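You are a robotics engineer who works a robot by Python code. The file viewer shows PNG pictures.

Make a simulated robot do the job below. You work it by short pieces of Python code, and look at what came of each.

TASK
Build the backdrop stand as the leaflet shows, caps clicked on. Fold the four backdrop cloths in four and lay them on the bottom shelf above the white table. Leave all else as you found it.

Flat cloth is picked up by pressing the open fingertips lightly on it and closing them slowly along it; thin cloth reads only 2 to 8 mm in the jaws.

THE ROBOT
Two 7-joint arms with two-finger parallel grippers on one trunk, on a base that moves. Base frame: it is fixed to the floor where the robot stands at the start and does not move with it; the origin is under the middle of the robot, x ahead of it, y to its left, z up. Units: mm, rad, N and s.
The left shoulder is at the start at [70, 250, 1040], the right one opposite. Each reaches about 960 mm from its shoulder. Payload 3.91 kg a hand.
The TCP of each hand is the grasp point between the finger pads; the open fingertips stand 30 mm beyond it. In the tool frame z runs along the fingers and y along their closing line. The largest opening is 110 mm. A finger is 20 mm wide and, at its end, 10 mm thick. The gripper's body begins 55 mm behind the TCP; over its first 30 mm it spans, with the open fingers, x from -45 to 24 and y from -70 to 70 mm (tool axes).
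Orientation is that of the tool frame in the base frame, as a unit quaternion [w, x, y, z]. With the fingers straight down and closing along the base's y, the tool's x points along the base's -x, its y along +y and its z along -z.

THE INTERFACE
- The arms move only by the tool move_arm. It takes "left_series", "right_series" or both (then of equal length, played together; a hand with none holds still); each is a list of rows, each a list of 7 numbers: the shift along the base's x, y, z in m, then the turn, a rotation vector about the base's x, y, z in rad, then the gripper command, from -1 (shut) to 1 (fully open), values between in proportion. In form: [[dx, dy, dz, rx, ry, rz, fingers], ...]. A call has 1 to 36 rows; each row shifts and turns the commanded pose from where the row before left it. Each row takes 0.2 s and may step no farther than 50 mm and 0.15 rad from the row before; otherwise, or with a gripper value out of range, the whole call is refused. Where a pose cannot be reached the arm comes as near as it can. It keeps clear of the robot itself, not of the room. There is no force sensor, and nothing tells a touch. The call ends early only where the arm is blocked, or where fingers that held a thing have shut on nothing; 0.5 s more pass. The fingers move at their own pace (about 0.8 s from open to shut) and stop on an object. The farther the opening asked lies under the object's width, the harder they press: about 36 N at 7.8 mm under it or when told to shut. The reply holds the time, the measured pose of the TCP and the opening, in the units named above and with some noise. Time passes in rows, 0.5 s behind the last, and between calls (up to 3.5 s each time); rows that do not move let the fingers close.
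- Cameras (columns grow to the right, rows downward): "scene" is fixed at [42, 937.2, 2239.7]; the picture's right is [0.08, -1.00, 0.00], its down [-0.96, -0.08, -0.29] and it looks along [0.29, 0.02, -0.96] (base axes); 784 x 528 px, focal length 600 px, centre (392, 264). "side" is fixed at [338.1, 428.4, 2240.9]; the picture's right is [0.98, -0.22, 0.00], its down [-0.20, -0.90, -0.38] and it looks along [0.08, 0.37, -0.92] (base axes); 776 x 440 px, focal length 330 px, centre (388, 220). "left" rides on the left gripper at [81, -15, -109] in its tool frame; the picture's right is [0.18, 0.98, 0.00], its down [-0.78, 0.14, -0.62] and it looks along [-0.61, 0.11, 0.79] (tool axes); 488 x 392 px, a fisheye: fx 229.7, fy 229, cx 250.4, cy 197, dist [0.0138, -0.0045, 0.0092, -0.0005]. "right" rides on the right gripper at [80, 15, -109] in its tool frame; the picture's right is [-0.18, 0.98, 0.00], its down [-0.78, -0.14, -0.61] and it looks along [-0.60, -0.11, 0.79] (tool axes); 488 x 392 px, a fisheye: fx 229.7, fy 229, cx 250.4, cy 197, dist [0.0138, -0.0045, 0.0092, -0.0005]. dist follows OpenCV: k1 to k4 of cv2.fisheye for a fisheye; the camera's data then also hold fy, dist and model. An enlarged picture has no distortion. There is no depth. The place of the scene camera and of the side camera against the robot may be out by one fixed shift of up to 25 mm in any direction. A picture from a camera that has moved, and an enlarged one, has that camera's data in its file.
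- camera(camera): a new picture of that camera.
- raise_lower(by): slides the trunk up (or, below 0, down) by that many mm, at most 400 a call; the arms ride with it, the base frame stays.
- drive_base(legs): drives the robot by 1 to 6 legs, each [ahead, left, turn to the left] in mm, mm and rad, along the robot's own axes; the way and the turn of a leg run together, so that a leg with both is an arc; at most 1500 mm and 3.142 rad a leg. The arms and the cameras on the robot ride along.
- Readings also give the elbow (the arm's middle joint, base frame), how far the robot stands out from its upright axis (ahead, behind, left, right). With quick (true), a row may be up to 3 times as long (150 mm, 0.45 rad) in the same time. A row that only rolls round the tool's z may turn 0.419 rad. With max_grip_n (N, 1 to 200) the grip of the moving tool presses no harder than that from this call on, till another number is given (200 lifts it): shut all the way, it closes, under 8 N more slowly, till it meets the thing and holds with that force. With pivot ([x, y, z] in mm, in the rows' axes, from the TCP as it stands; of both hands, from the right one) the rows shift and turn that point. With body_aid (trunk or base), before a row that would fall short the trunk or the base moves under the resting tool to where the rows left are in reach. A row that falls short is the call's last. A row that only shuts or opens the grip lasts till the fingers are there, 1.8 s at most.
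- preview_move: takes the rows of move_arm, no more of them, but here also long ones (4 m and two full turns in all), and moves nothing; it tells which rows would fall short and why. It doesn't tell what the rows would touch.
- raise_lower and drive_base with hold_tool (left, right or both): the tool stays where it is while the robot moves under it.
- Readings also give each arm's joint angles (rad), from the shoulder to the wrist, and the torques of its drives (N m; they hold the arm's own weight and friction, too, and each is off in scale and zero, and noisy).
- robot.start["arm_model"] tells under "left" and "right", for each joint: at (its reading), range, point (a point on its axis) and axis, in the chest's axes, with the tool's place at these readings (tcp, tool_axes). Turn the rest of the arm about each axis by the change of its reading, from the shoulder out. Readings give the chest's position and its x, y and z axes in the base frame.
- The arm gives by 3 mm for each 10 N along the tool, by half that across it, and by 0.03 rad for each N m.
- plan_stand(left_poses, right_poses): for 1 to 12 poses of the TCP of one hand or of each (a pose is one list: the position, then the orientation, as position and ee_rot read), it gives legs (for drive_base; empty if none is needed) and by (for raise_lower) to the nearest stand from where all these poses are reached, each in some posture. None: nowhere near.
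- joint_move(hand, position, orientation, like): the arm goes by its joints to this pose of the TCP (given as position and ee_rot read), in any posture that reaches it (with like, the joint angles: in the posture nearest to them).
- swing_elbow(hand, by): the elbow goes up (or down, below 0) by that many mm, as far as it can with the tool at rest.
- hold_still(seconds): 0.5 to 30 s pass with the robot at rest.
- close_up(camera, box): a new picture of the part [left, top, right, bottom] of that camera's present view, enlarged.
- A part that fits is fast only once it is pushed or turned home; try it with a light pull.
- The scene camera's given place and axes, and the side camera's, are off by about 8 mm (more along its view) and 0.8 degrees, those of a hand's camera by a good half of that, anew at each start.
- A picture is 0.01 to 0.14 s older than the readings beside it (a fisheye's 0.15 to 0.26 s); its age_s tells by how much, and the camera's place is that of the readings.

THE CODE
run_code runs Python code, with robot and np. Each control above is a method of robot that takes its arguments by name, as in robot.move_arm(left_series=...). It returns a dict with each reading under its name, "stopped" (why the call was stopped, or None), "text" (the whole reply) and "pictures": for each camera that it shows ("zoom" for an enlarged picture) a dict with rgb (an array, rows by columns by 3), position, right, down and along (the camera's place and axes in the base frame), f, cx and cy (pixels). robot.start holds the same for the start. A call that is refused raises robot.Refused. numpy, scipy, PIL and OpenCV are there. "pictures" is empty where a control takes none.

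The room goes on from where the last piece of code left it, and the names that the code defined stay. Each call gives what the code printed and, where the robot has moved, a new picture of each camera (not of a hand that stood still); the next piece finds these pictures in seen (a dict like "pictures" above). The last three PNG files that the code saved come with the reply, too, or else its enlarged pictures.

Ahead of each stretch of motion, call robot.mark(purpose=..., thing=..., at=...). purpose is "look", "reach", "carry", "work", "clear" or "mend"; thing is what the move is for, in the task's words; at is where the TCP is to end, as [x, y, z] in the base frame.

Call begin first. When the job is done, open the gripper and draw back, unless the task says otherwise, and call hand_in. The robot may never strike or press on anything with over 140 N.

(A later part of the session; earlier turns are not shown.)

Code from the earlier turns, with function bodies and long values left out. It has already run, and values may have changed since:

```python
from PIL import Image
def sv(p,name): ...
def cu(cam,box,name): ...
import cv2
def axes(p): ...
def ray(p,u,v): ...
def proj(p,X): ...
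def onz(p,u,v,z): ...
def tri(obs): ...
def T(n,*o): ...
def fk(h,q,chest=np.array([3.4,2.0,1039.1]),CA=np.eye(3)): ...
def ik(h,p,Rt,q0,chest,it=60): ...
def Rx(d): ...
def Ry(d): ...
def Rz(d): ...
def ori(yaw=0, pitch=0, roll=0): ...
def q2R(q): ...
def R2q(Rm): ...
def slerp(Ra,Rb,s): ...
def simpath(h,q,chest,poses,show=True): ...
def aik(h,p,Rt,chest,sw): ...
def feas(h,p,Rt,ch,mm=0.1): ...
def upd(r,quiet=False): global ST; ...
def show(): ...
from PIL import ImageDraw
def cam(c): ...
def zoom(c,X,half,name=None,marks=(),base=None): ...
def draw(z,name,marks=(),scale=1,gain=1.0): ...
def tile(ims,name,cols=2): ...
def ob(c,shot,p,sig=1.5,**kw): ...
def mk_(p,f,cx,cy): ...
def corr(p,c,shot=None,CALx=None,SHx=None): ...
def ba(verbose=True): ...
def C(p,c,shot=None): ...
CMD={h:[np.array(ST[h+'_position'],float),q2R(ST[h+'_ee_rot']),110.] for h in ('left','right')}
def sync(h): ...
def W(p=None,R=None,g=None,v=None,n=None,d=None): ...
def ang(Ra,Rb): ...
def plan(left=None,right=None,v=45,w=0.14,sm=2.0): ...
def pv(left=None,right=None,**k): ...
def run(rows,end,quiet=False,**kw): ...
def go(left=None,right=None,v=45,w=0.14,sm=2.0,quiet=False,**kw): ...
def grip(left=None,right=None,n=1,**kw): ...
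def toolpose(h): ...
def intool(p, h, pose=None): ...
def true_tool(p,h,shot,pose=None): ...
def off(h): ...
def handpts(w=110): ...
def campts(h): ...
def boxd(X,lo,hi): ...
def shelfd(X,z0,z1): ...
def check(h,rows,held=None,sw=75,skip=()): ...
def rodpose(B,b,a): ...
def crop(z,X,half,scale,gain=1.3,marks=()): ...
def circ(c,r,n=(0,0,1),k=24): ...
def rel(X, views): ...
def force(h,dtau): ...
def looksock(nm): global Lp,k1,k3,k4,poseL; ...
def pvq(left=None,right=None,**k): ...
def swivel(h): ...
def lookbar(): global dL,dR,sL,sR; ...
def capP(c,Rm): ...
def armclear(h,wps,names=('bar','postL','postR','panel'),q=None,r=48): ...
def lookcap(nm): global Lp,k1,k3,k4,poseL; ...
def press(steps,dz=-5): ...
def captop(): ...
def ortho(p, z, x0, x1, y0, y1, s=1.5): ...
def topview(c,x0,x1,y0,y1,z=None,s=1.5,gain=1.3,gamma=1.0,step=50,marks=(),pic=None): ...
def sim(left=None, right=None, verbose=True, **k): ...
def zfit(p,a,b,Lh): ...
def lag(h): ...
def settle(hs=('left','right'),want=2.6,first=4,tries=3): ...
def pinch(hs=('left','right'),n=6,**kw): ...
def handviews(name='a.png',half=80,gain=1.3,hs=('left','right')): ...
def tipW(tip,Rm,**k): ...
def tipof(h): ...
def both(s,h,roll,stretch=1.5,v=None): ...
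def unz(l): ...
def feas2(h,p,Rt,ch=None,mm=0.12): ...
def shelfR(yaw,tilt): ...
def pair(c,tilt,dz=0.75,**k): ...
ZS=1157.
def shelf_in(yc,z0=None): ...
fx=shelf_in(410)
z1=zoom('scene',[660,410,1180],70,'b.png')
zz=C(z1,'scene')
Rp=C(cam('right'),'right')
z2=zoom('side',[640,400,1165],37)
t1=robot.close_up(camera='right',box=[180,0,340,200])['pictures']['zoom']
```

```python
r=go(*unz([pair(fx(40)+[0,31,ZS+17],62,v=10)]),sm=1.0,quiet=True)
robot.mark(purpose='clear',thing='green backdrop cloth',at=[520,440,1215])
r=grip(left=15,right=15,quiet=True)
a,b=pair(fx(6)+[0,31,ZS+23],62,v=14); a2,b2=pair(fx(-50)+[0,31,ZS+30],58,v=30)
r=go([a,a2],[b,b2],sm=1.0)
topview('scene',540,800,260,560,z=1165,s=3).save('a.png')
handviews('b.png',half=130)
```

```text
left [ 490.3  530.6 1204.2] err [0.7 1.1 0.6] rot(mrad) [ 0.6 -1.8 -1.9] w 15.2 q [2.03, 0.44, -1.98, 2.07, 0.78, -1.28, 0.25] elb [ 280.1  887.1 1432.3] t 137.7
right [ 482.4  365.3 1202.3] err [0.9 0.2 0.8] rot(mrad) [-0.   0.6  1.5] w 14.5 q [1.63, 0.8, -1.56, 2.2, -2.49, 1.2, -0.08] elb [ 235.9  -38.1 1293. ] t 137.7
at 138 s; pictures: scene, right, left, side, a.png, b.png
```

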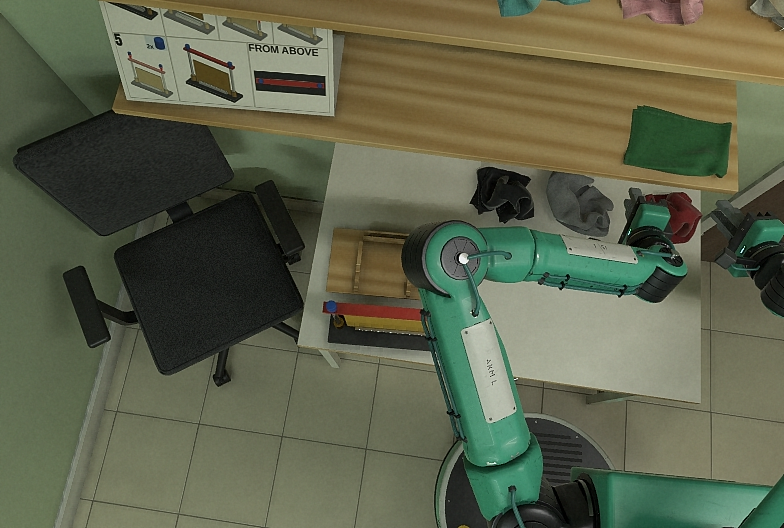

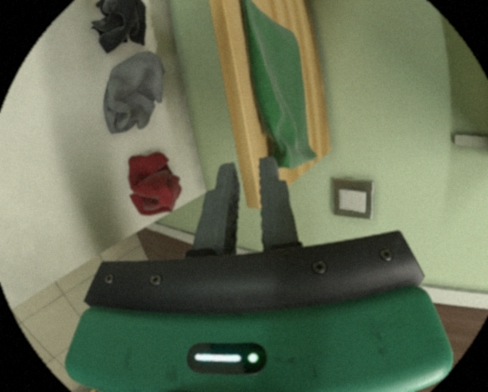

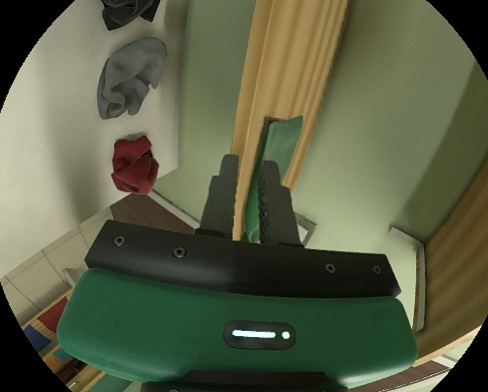

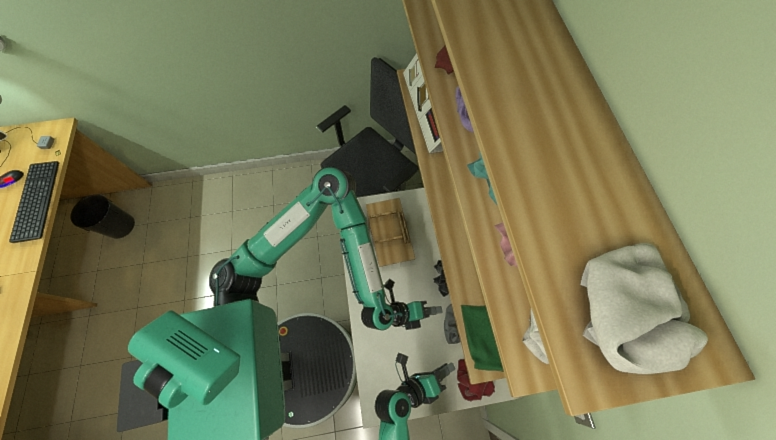

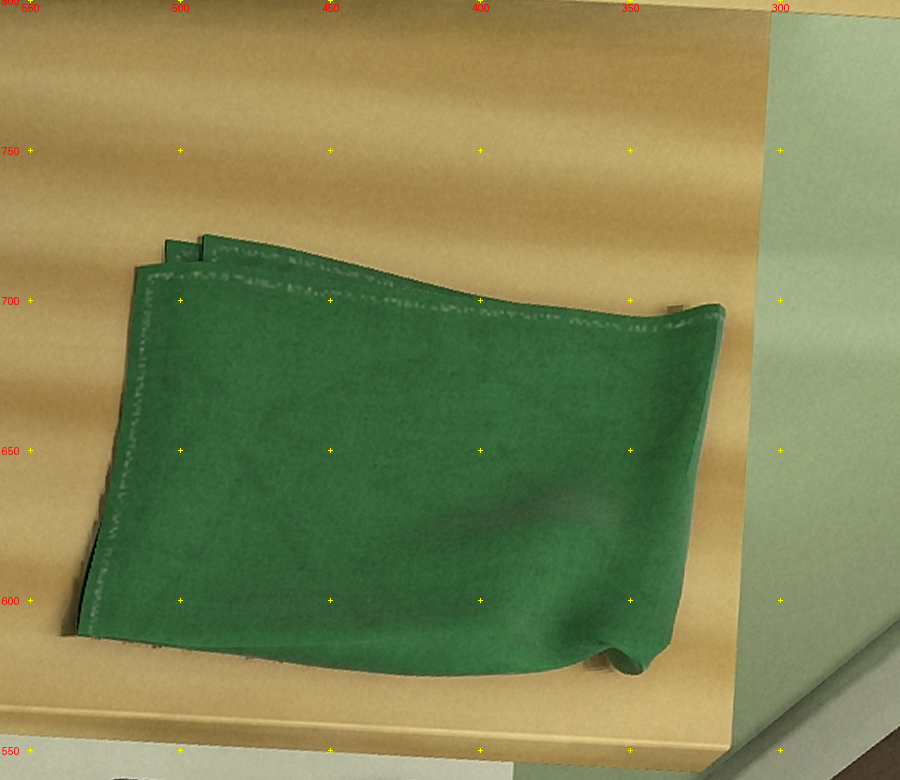

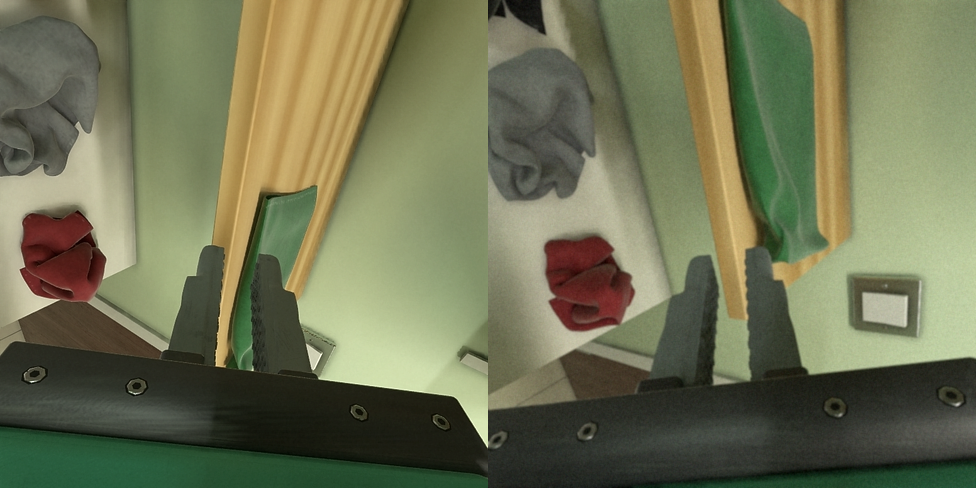

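```python
def views(X,name,half=(44,37,45,45),gain=1.4,gamma=1.0,cams=('scene','side','left','right')):
    out={}; ims=[]
    for c,hf in zip(('scene','side','left','right'),half):
        if c not in cams: continue
        z=C(zoom(c,X,hf),c); out[c]=z
        a=np.clip((np.asarray(z['rgb'])/255.)**gamma*gain,0,1)*255
        im=Image.fromarray(a.astype(np.uint8)); d=ImageDraw.Draw(im)
        for k in range(0,im.width,100): d.line([k,0,k,6],fill=(255,255,0)); d.text((k+2,4),str(k),fill=(255,255,0))
        for k in range(100,im.height,100): d.line([0,k,6,k],fill=(255,255,0)); d.text((8,k-5),str(k),fill=(255,255,0))
        ims.append(im)
    tile(ims,name); return out
vB=views([670,700,790],'a.png',gain=1.7,gamma=0.6)
vG=views([670,510,790],'b.png',gain=1.5)
vR=views([650,270,790],'c.png',gain=1.6)
```

```text
at 138 s; pictures: a.png, b.png, c.png
```

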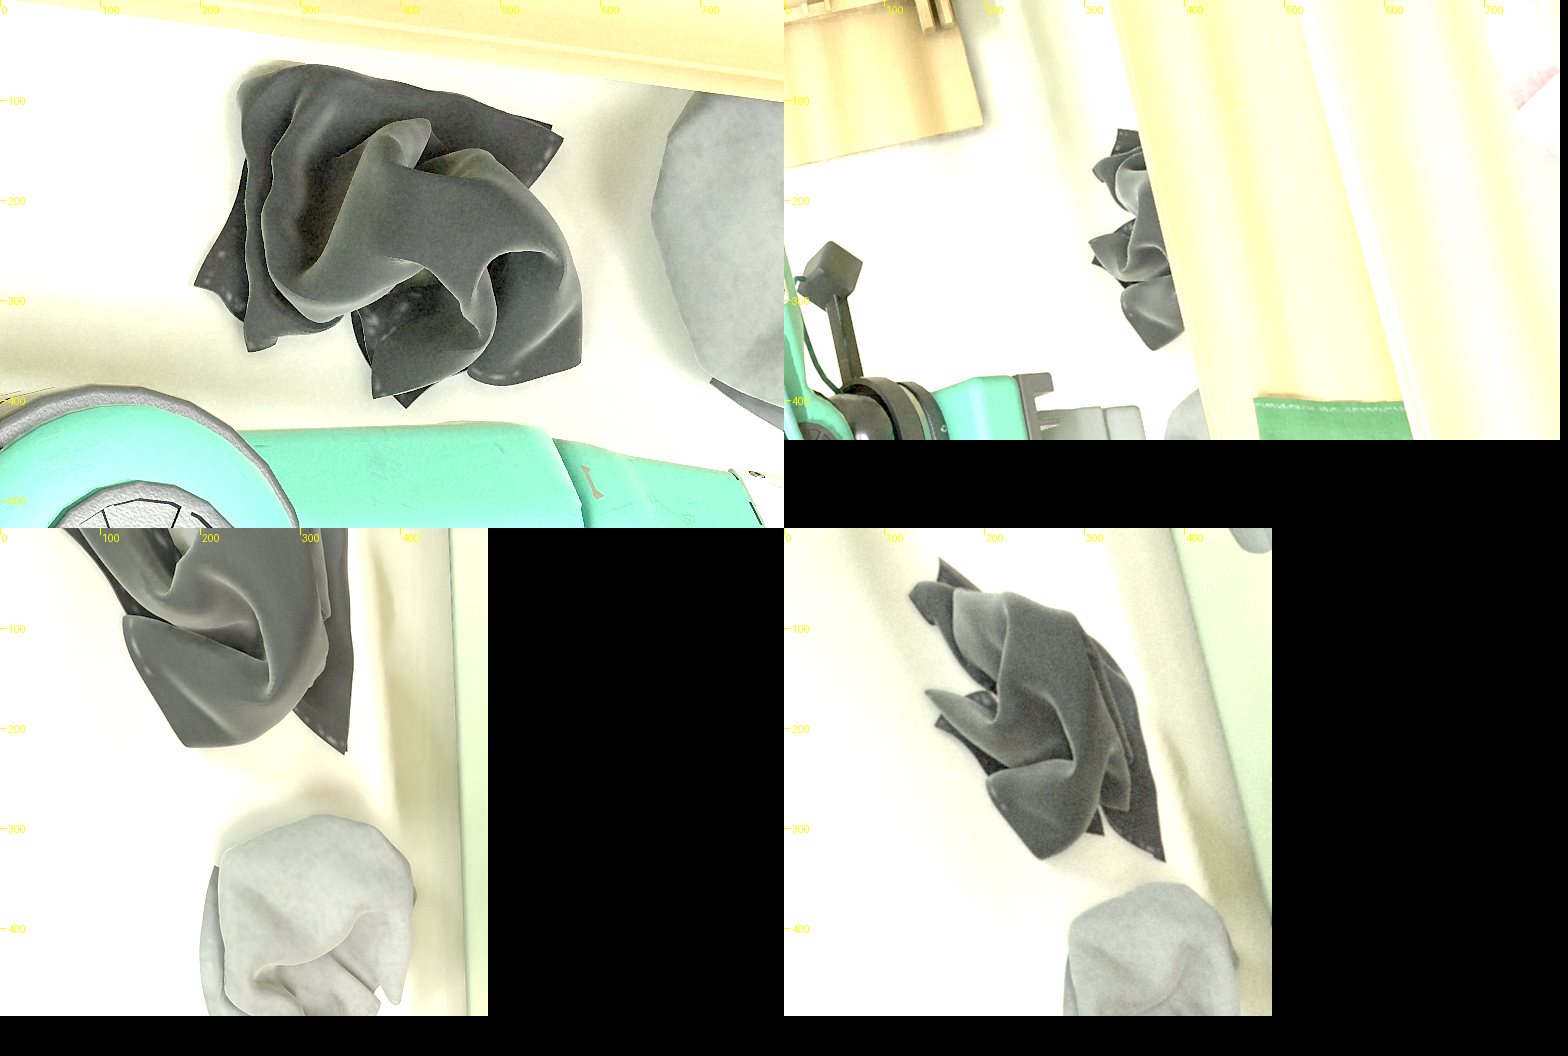

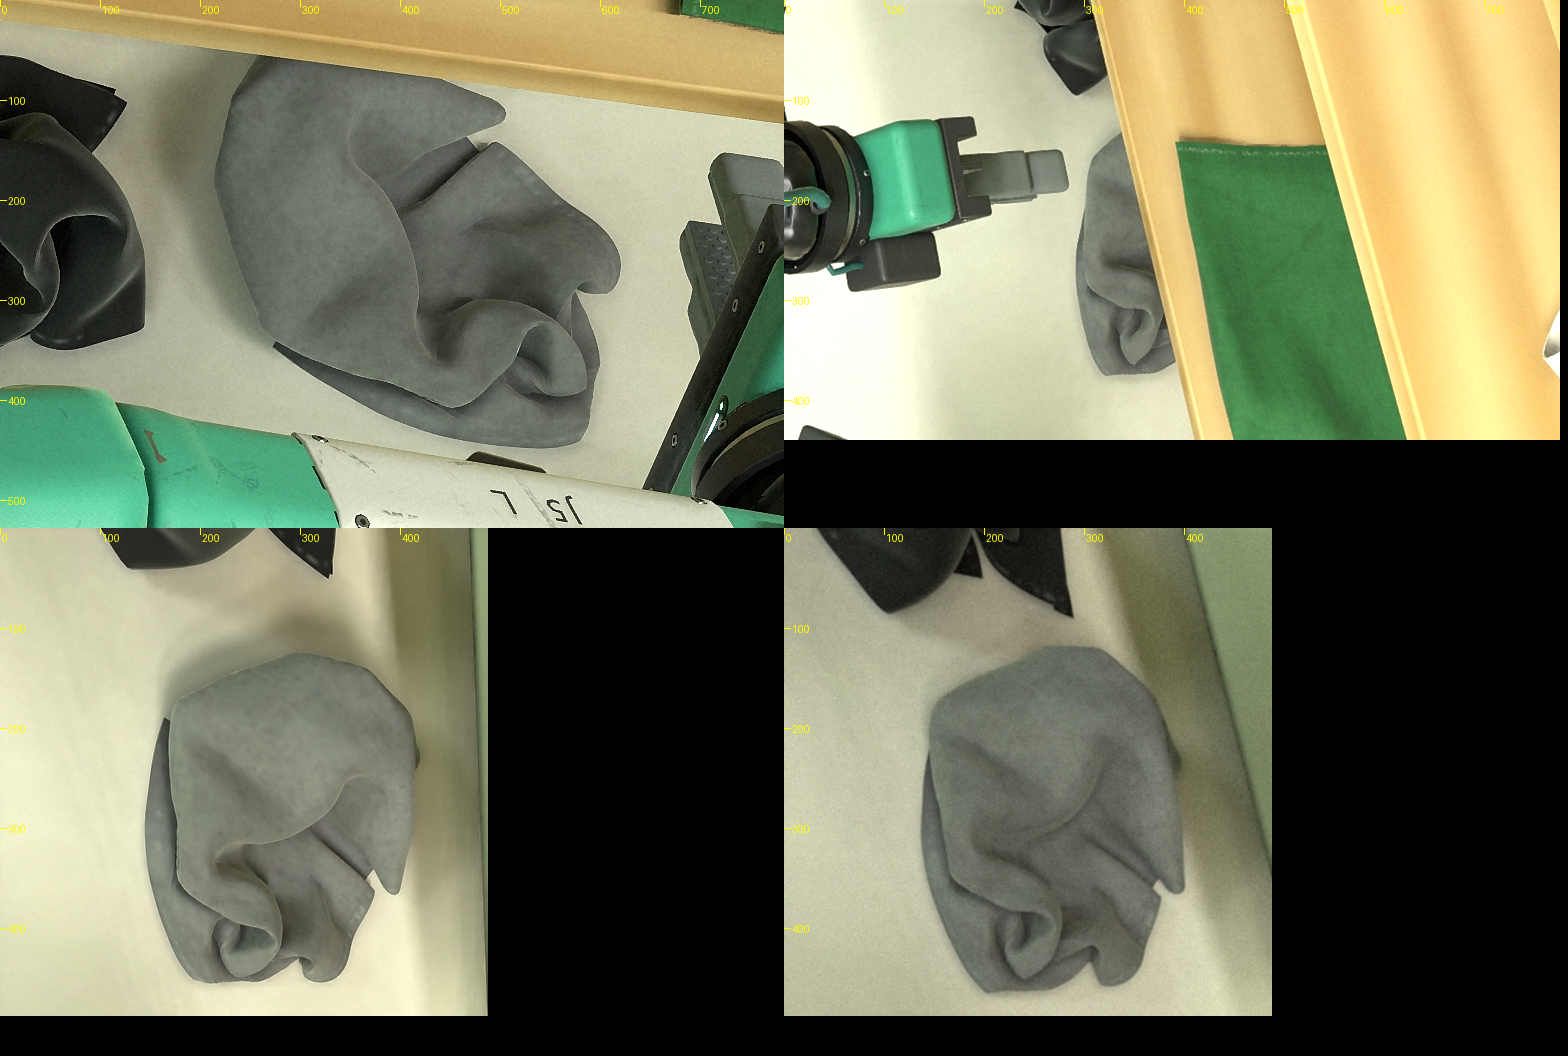

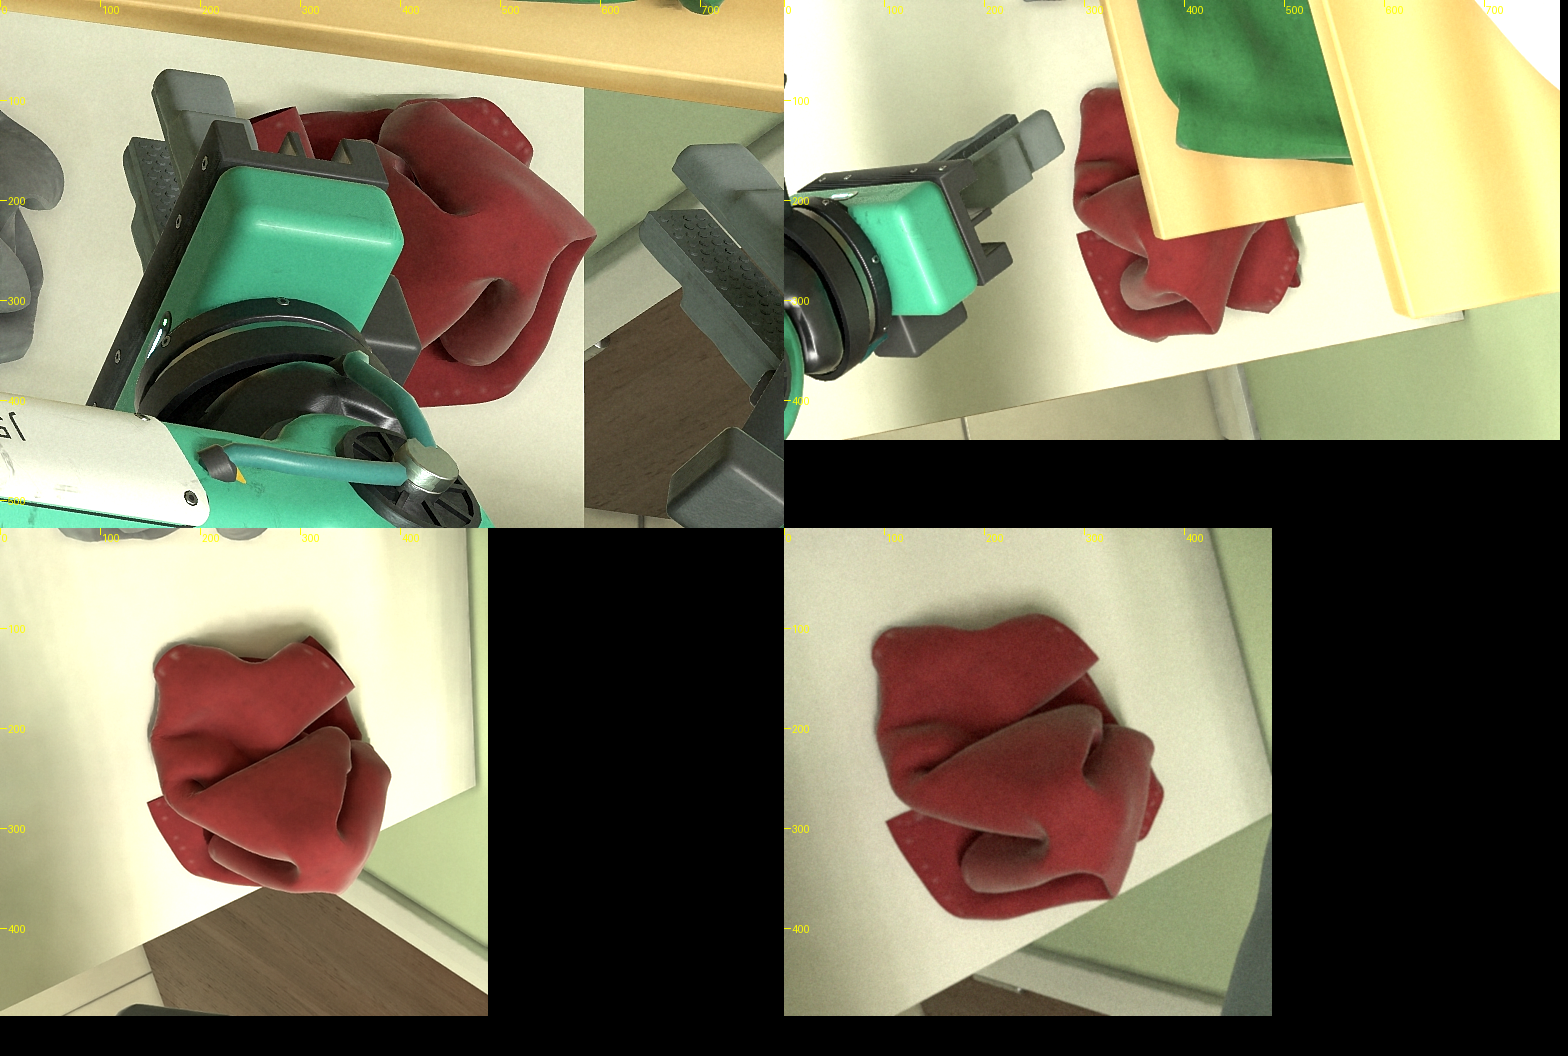

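```python
def enh(z,box,scale=2,lo=1,hi=99,ch=None):
    a=np.asarray(z['rgb']).astype(np.float32)[box[1]:box[3],box[0]:box[2]]
    a=cv2.GaussianBlur(a,(0,0),0.8); lab=cv2.cvtColor(a.astype(np.uint8),cv2.COLOR_RGB2LAB)
    lab[...,0]=cv2.createCLAHE(3.0,(4,4)).apply(lab[...,0]); a=cv2.cvtColor(lab,cv2.COLOR_LAB2RGB)
    im=Image.fromarray(a).resize((int(a.shape[1]*scale),int(a.shape[0]*scale)),Image.BICUBIC); d=ImageDraw.Draw(im)
    for k in range((box[0]//50+1)*50,box[2],50): d.line([(k-box[0])*scale,0,(k-box[0])*scale,6],fill=(255,255,0)); d.text(((k-box[0])*scale+2,4),str(k),fill=(255,255,0))
    for k in range((box[1]//50+1)*50,box[3],50): d.line([0,(k-box[1])*scale,6,(k-box[1])*scale],fill=(255,255,0)); d.text((8,(k-box[1])*scale-5),str(k),fill=(255,255,0))
    return im
enh(vG['scene'],(190,40,650,470),2.2).save('a.png')
tile([enh(vR['left'],(120,80,420,390),2.5),enh(vR['side'],(270,70,540,360),2.6)],'b.png')
enh(vB['scene'],(170,40,610,430),2.3).save('c.png')
```

```text
at 138 s; pictures: a.png, b.png, c.png
```

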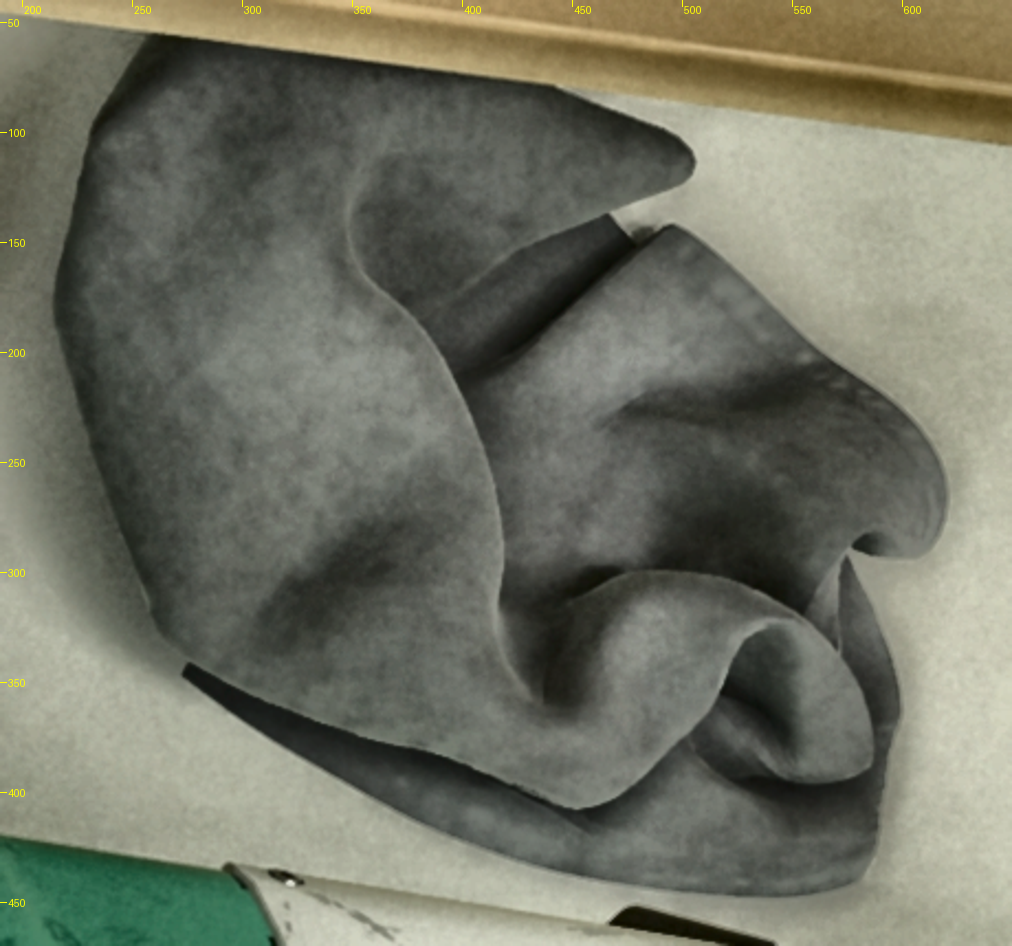

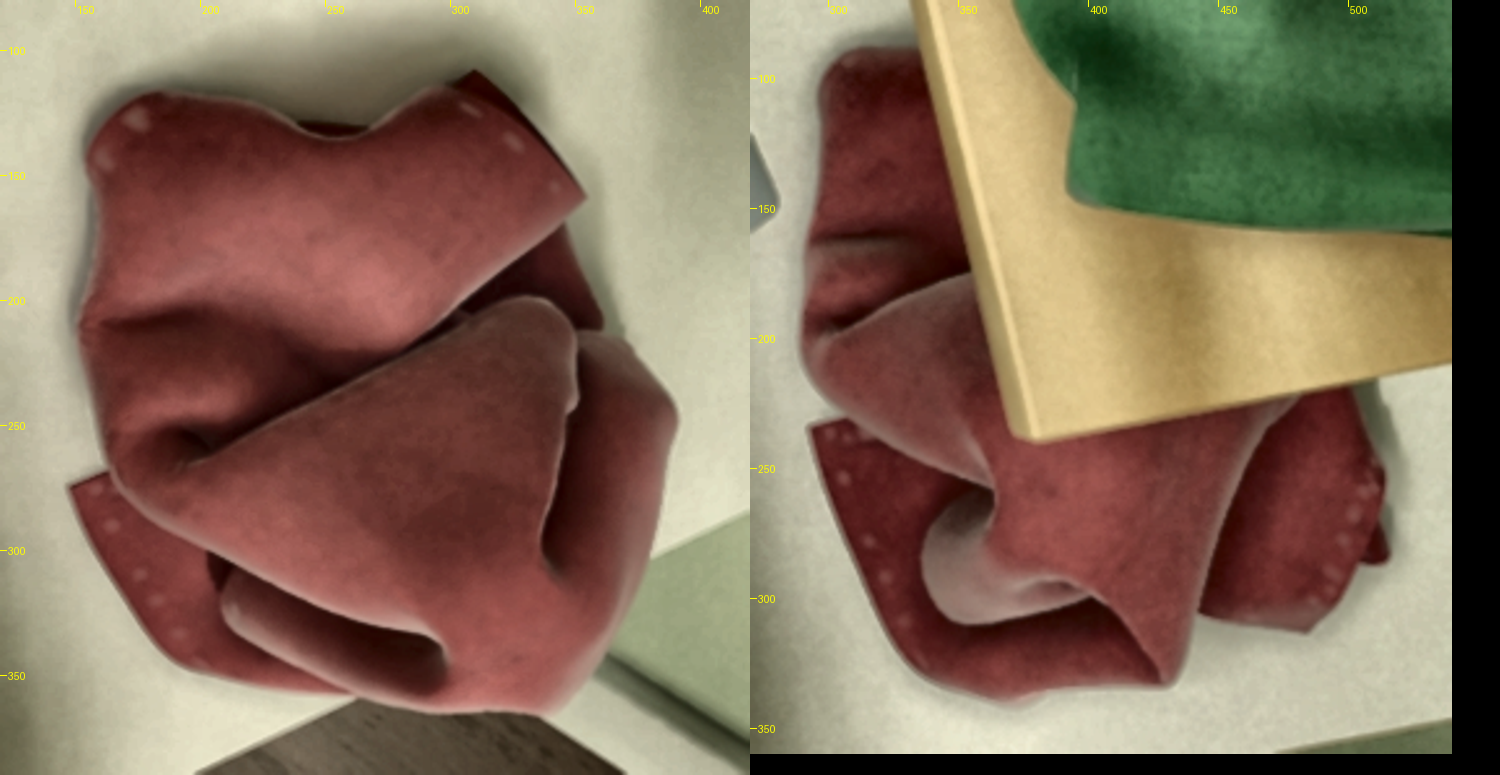

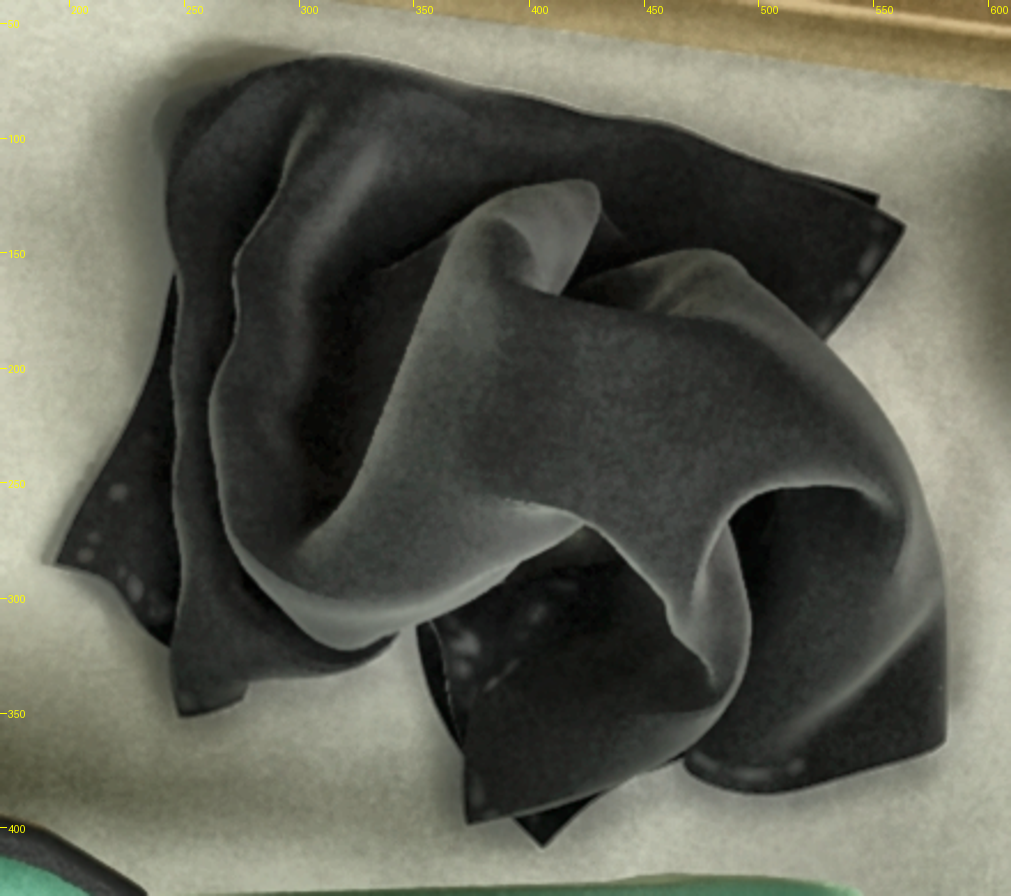

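```python
print('corner',tri([(vR['left'],147,274),(vR['side'],292,235),(vR['right'],103,293)]))
print('edge pt',tri([(vR['left'],190,345),(vR['side'],333,330)]), onz(vR['side'],333,330,766), onz(vR['side'],312,285,766), onz(vR['side'],318,229,766))
print('bulge',tri([(vR['left'],167,275),(vR['side'],293,212),(vR['right'],111,268)]))
print('loop',tri([(vR['left'],208,322),(vR['side'],336,290),(vR['right'],176,338)]))
print('top',tri([(vR['left'],345,360),(vR['side'],432,333),(vR['right'],328,368)]))
print('black corner',tri([(vB['scene'],194,284),(vB['side'],333,128),(vB['right'],155,30)]))
print('grey corner',tri([(vG['scene'],274,345),(vG['left'],163,190)]))
topview('side',560,760,170,370,z=767,s=4,step=20,pic=vR['side'],gain=1.6).save('a.png')
```

```text
corner (array([582.3, 278.6, 756.8]), [4.8, 1.3, 5.9])
edge pt (array([594.6, 217.9, 757. ]), [1.6, 1.6]) [591.6 218.7 766. ] [586.  247.1 766. ] [600.  278.4 766. ]
bulge (array([580.5, 294.8, 786.7]), [4.5, 2.7, 7.1])
loop (array([598.5, 244.1, 772.6]), [5.1, 2.6, 7.0])
top (array([642.3, 213.6, 826.5]), [8.9, 1.5, 8.4])
black corner (array([644.9, 787.2, 763.3]), [3.1, 1.6, 4.4])
grey corner (array([620.5, 561.5, 768.6]), [0.4, 0.4])
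at 138 s; pictures: a.png
```

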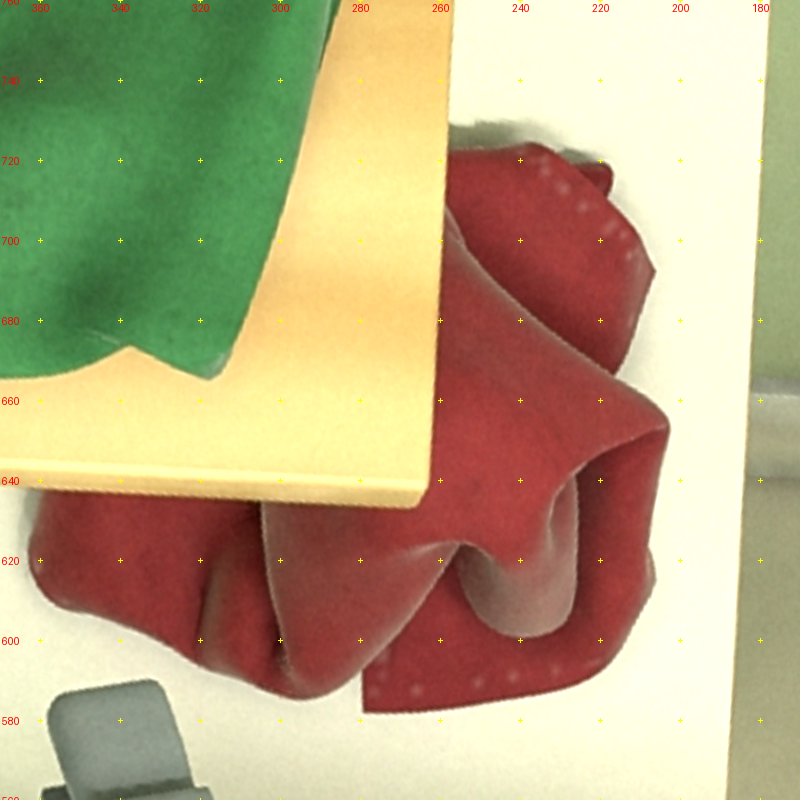

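```python
Rr=ori(3,33)
def contact(c,Rm,**k):
    # c: where the lowest edge of the fingertips is to touch
    x=Rm[:,0]; s=-np.sign(x[2]) if abs(x[2])>0.05 else 0
    return tipW(np.array(c,float)-s*6*x,Rm,**k)
cR=np.array([590,255,761.])
wr=[W([455,340,1130],slerp(CMD['right'][1],Rr,0.3)),W([470,290,960],slerp(CMD['right'][1],Rr,0.8),30),contact(cR-38*Rr[:,2],Rr,g=32)]
Rw=ori(-70,72)
wl=[W([455,570,1190],slerp(CMD['left'][1],Rw,0.3)),W([410,640,1150],slerp(CMD['left'][1],Rw,0.75),40),W([380,680,1130],Rw,60)]
rows,end,ok=sim(wl,wr,sm=1.6)
robot.mark(purpose='reach',thing='red backdrop cloth, corner',at=[580,255,790])
if ok:
    r=run(rows,end)
    Rp=C(zoom('right',[592,258,766],60),'right')
    tile([draw(Rp,None,[[582,279.5,766],cR],gain=1.5),topview('right',555,640,205,320,z=764,s=4.2,step=20,pic=Rp,gain=1.6)],'a.png')
```

```text
15 rows; ik err 0.000 limit (0.28, 'left', 4, 7) {('r', 'hand', 'table'): (32, 14)}
   every row is in reach
   left [1.4, 1.31, -1.64, 2.16, 2.54, -0.38, -1.23] [  66.2 1113.3 1254.3]
   right [1.47, 0.57, -2.25, 1.51, -2.45, 0.64, -1.58] [ 288.    29.2 1229.1]
left [ 380.5  680.1 1130.7] err [0.5 0.1 0.7] rot(mrad) [ 2.9 -4.6  4.4] w 58.3 q [1.4, 1.31, -1.62, 2.17, 2.49, -0.37, -1.18] elb [  63.9 1115.9 1253. ] t 141.8
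right [558.9 253.4 822.1] err [0.9 0.1 0.8] rot(mrad) [ 3.1 -0.4  0.7] w 30.5 q [1.44, 0.6, -2.18, 1.52, -2.45, 0.67, -1.63] elb [ 278.    21.  1219.9] t 141.8
at 142 s; pictures: scene, right, left, side, a.png
```

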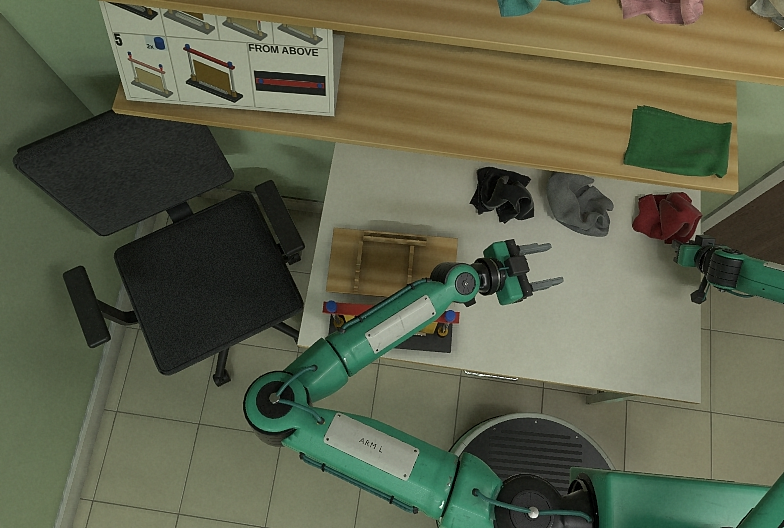

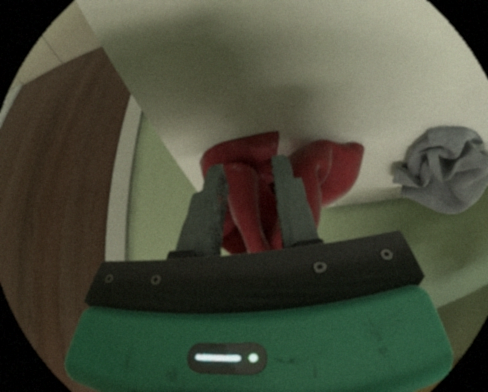

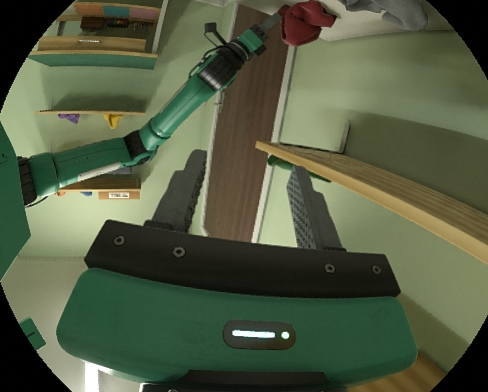

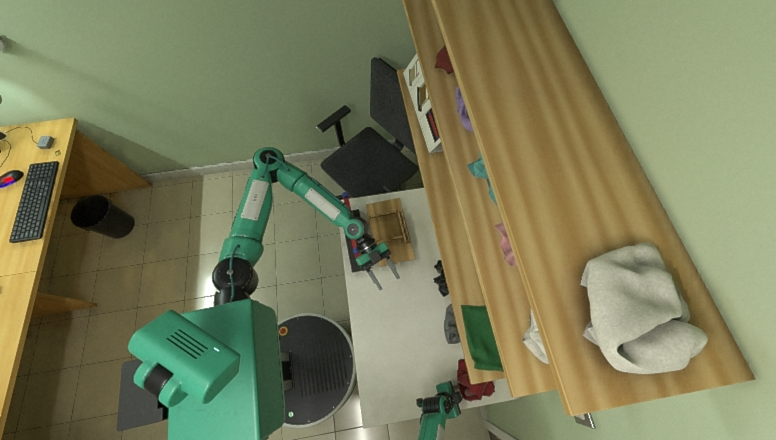

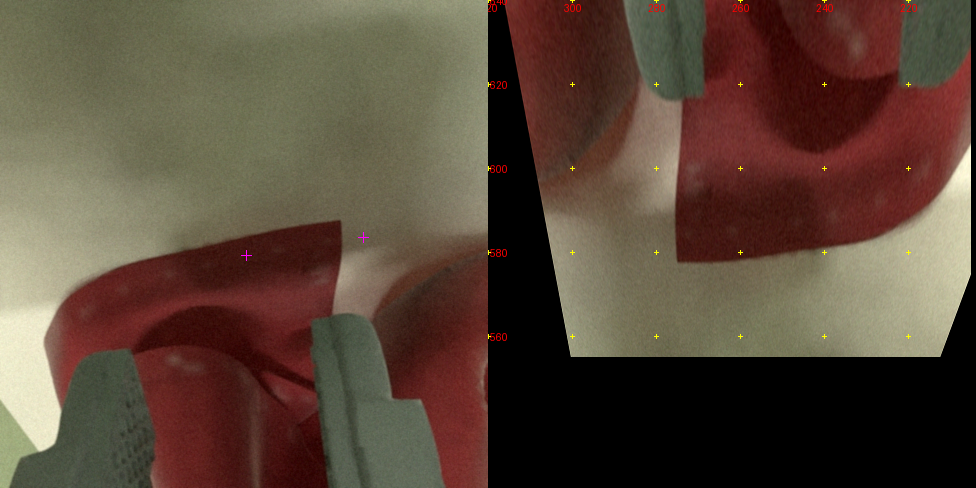

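```python
cR=np.array([591,251.5,759.5])
r=go(right=[contact(cR-12*Rr[:,2],Rr,v=18),contact(cR,Rr,v=8)],sm=0.8)
if lag('right')<2: settle(['right'],first=2.5)
r=pinch(['right'],n=4)
handviews(half=70,hs=['right'])
```

```text
right [580.4 251.1 790.9] err [0.7 0.2 3. ] rot(mrad) [ 5.  -2.2  1.3] w 30.5 q [1.38, 0.55, -2.18, 1.37, -2.43, 0.59, -1.66] elb [ 284.8   40.7 1197.8] t 143.1
right [580.9 251.7 790.9] err [1.2 0.8 3. ] rot(mrad) [ 1.2 -2.3  0.1] w 0.0 q [1.38, 0.54, -2.18, 1.37, -2.43, 0.6, -1.66] elb [ 286.    41.2 1198. ] t 149.6
at 150 s; pictures: scene, right, side, a.png
```

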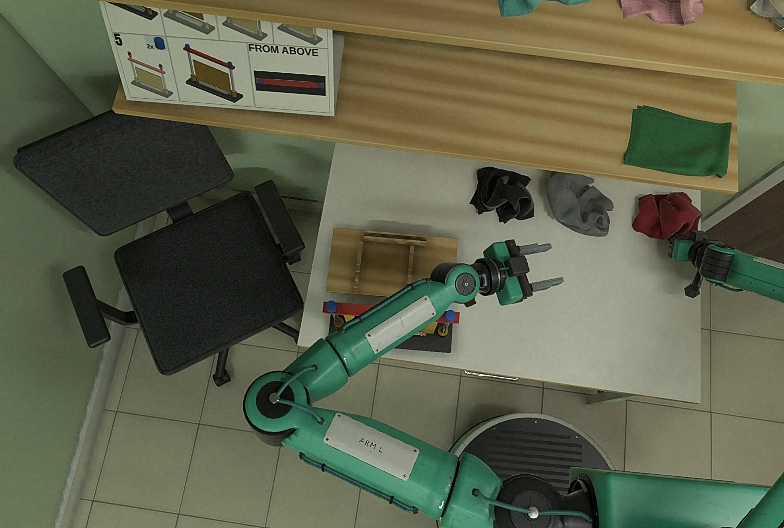

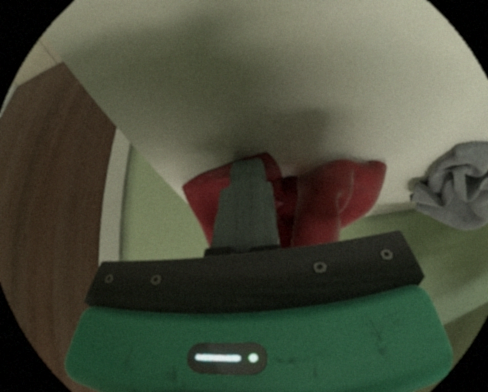

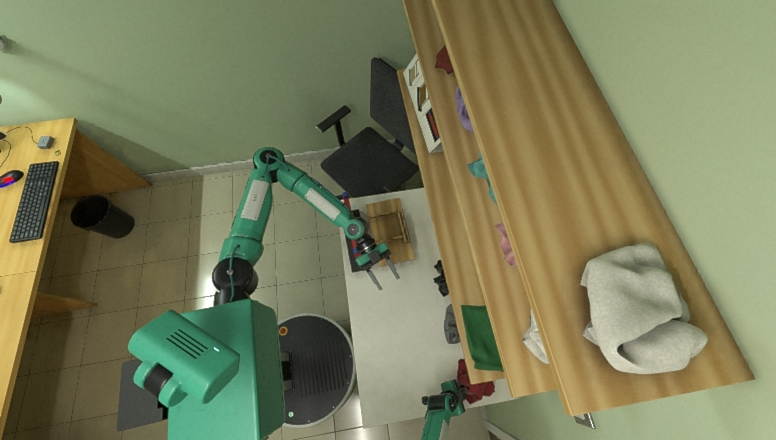

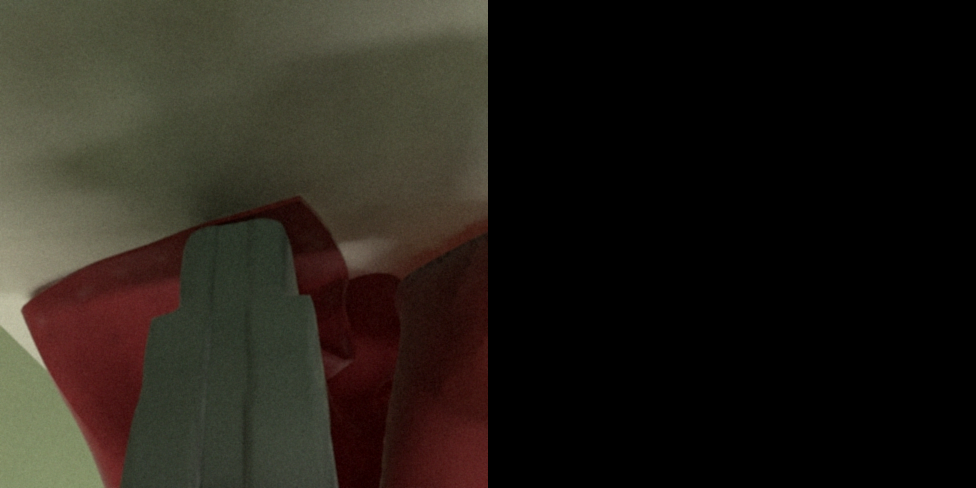

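```python
robot.mark(purpose='mend',thing='red backdrop cloth, corner',at=[580,245,790])
r=go(right=[W(d=[-4,0,12],v=10),W(d=[-8,-4,8],g=52,n=3)],sm=0.5)
Rp=C(zoom('right',[592,245,766],70),'right')
tile([draw(Rp,None,gain=1.7),topview('right',555,650,180,310,z=762,s=3.75,step=20,pic=Rp,gain=1.8)],'a.png')
tile([topview('side',540,740,170,370,z=766,s=3,step=20,gain=1.6),topview('scene',540,740,170,370,z=766,s=3,step=20,gain=1.6)],'b.png')
```

```text
right [568.5 247.  809.1] err [0.8 0.1 1.2] rot(mrad) [-0.8  2.  -0.4] w 52.3 q [1.42, 0.59, -2.18, 1.46, -2.44, 0.63, -1.66] elb [ 278.9   25.9 1210.9] t 150.9
at 151 s; pictures: scene, right, side, a.png, b.png
```

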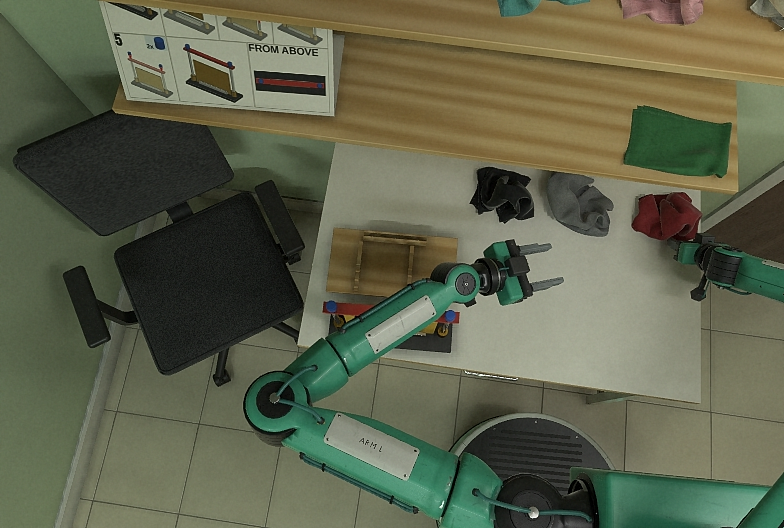

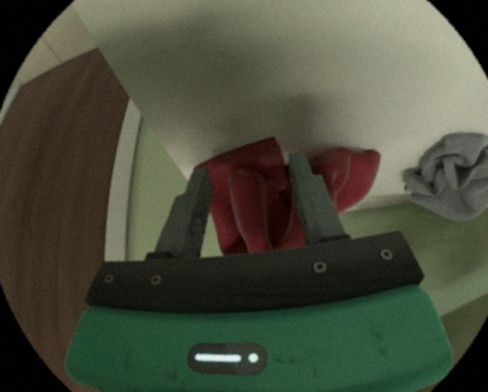

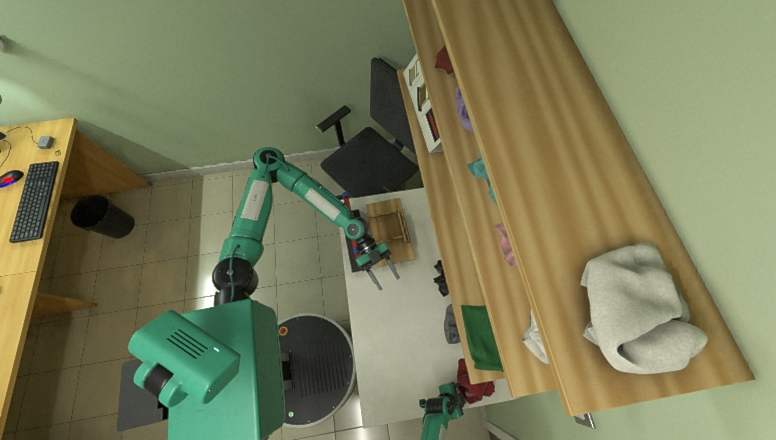

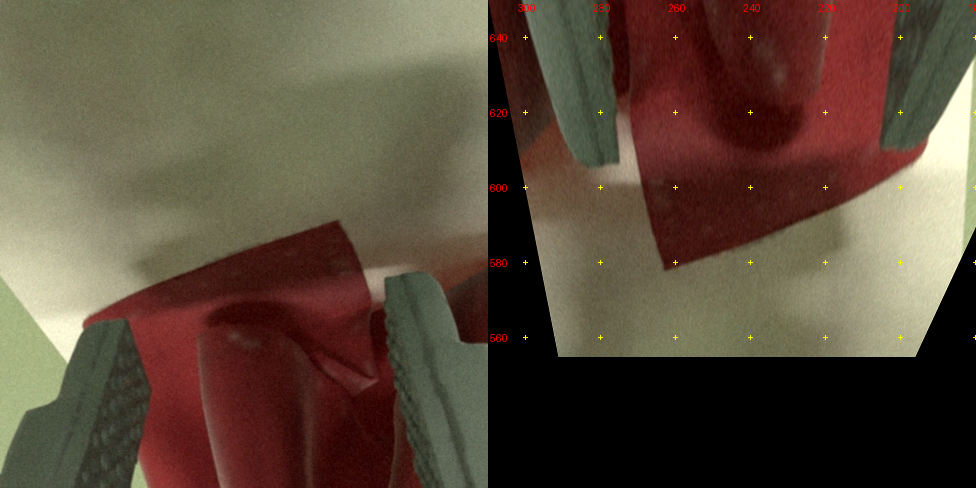

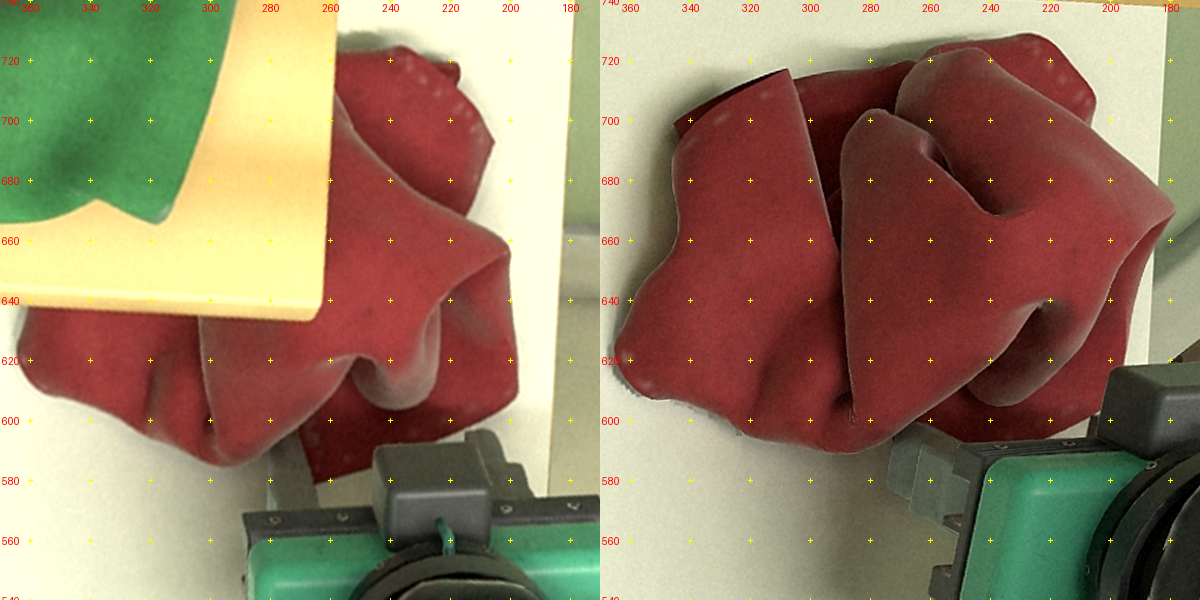

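```python
Rr=ori(21,38); cR=np.array([600.5,232,757.5])
r=go(right=[contact(cR-16*Rr[:,2]+[0,0,4],Rr,v=14,g=50),contact(cR,Rr,v=8)],sm=0.8)
handviews('b.png',half=80,hs=['right'],gain=1.8)
r=go(right=[W(g=24,n=4)],sm=0)
handviews('a.png',half=80,hs=['right'],gain=1.8)
```

```text
right [588.  226.6 789.8] err [ 0.3 -0.5  5. ] rot(mrad) [ 9.  -2.4  4.3] w 49.2 q [1.32, 0.65, -2.11, 1.33, -2.44, 0.32, -2.04] elb [ 260.    6. 1184.] t 152.4
right [589.  227.9 789.8] err [1.3 0.8 5. ] rot(mrad) [12.3 -6.3  3.2] w 22.8 q [1.32, 0.65, -2.1, 1.32, -2.45, 0.31, -2.03] elb [ 259.     5.9 1181.9] t 154.3
at 154 s; pictures: scene, right, side, b.png, a.png
```

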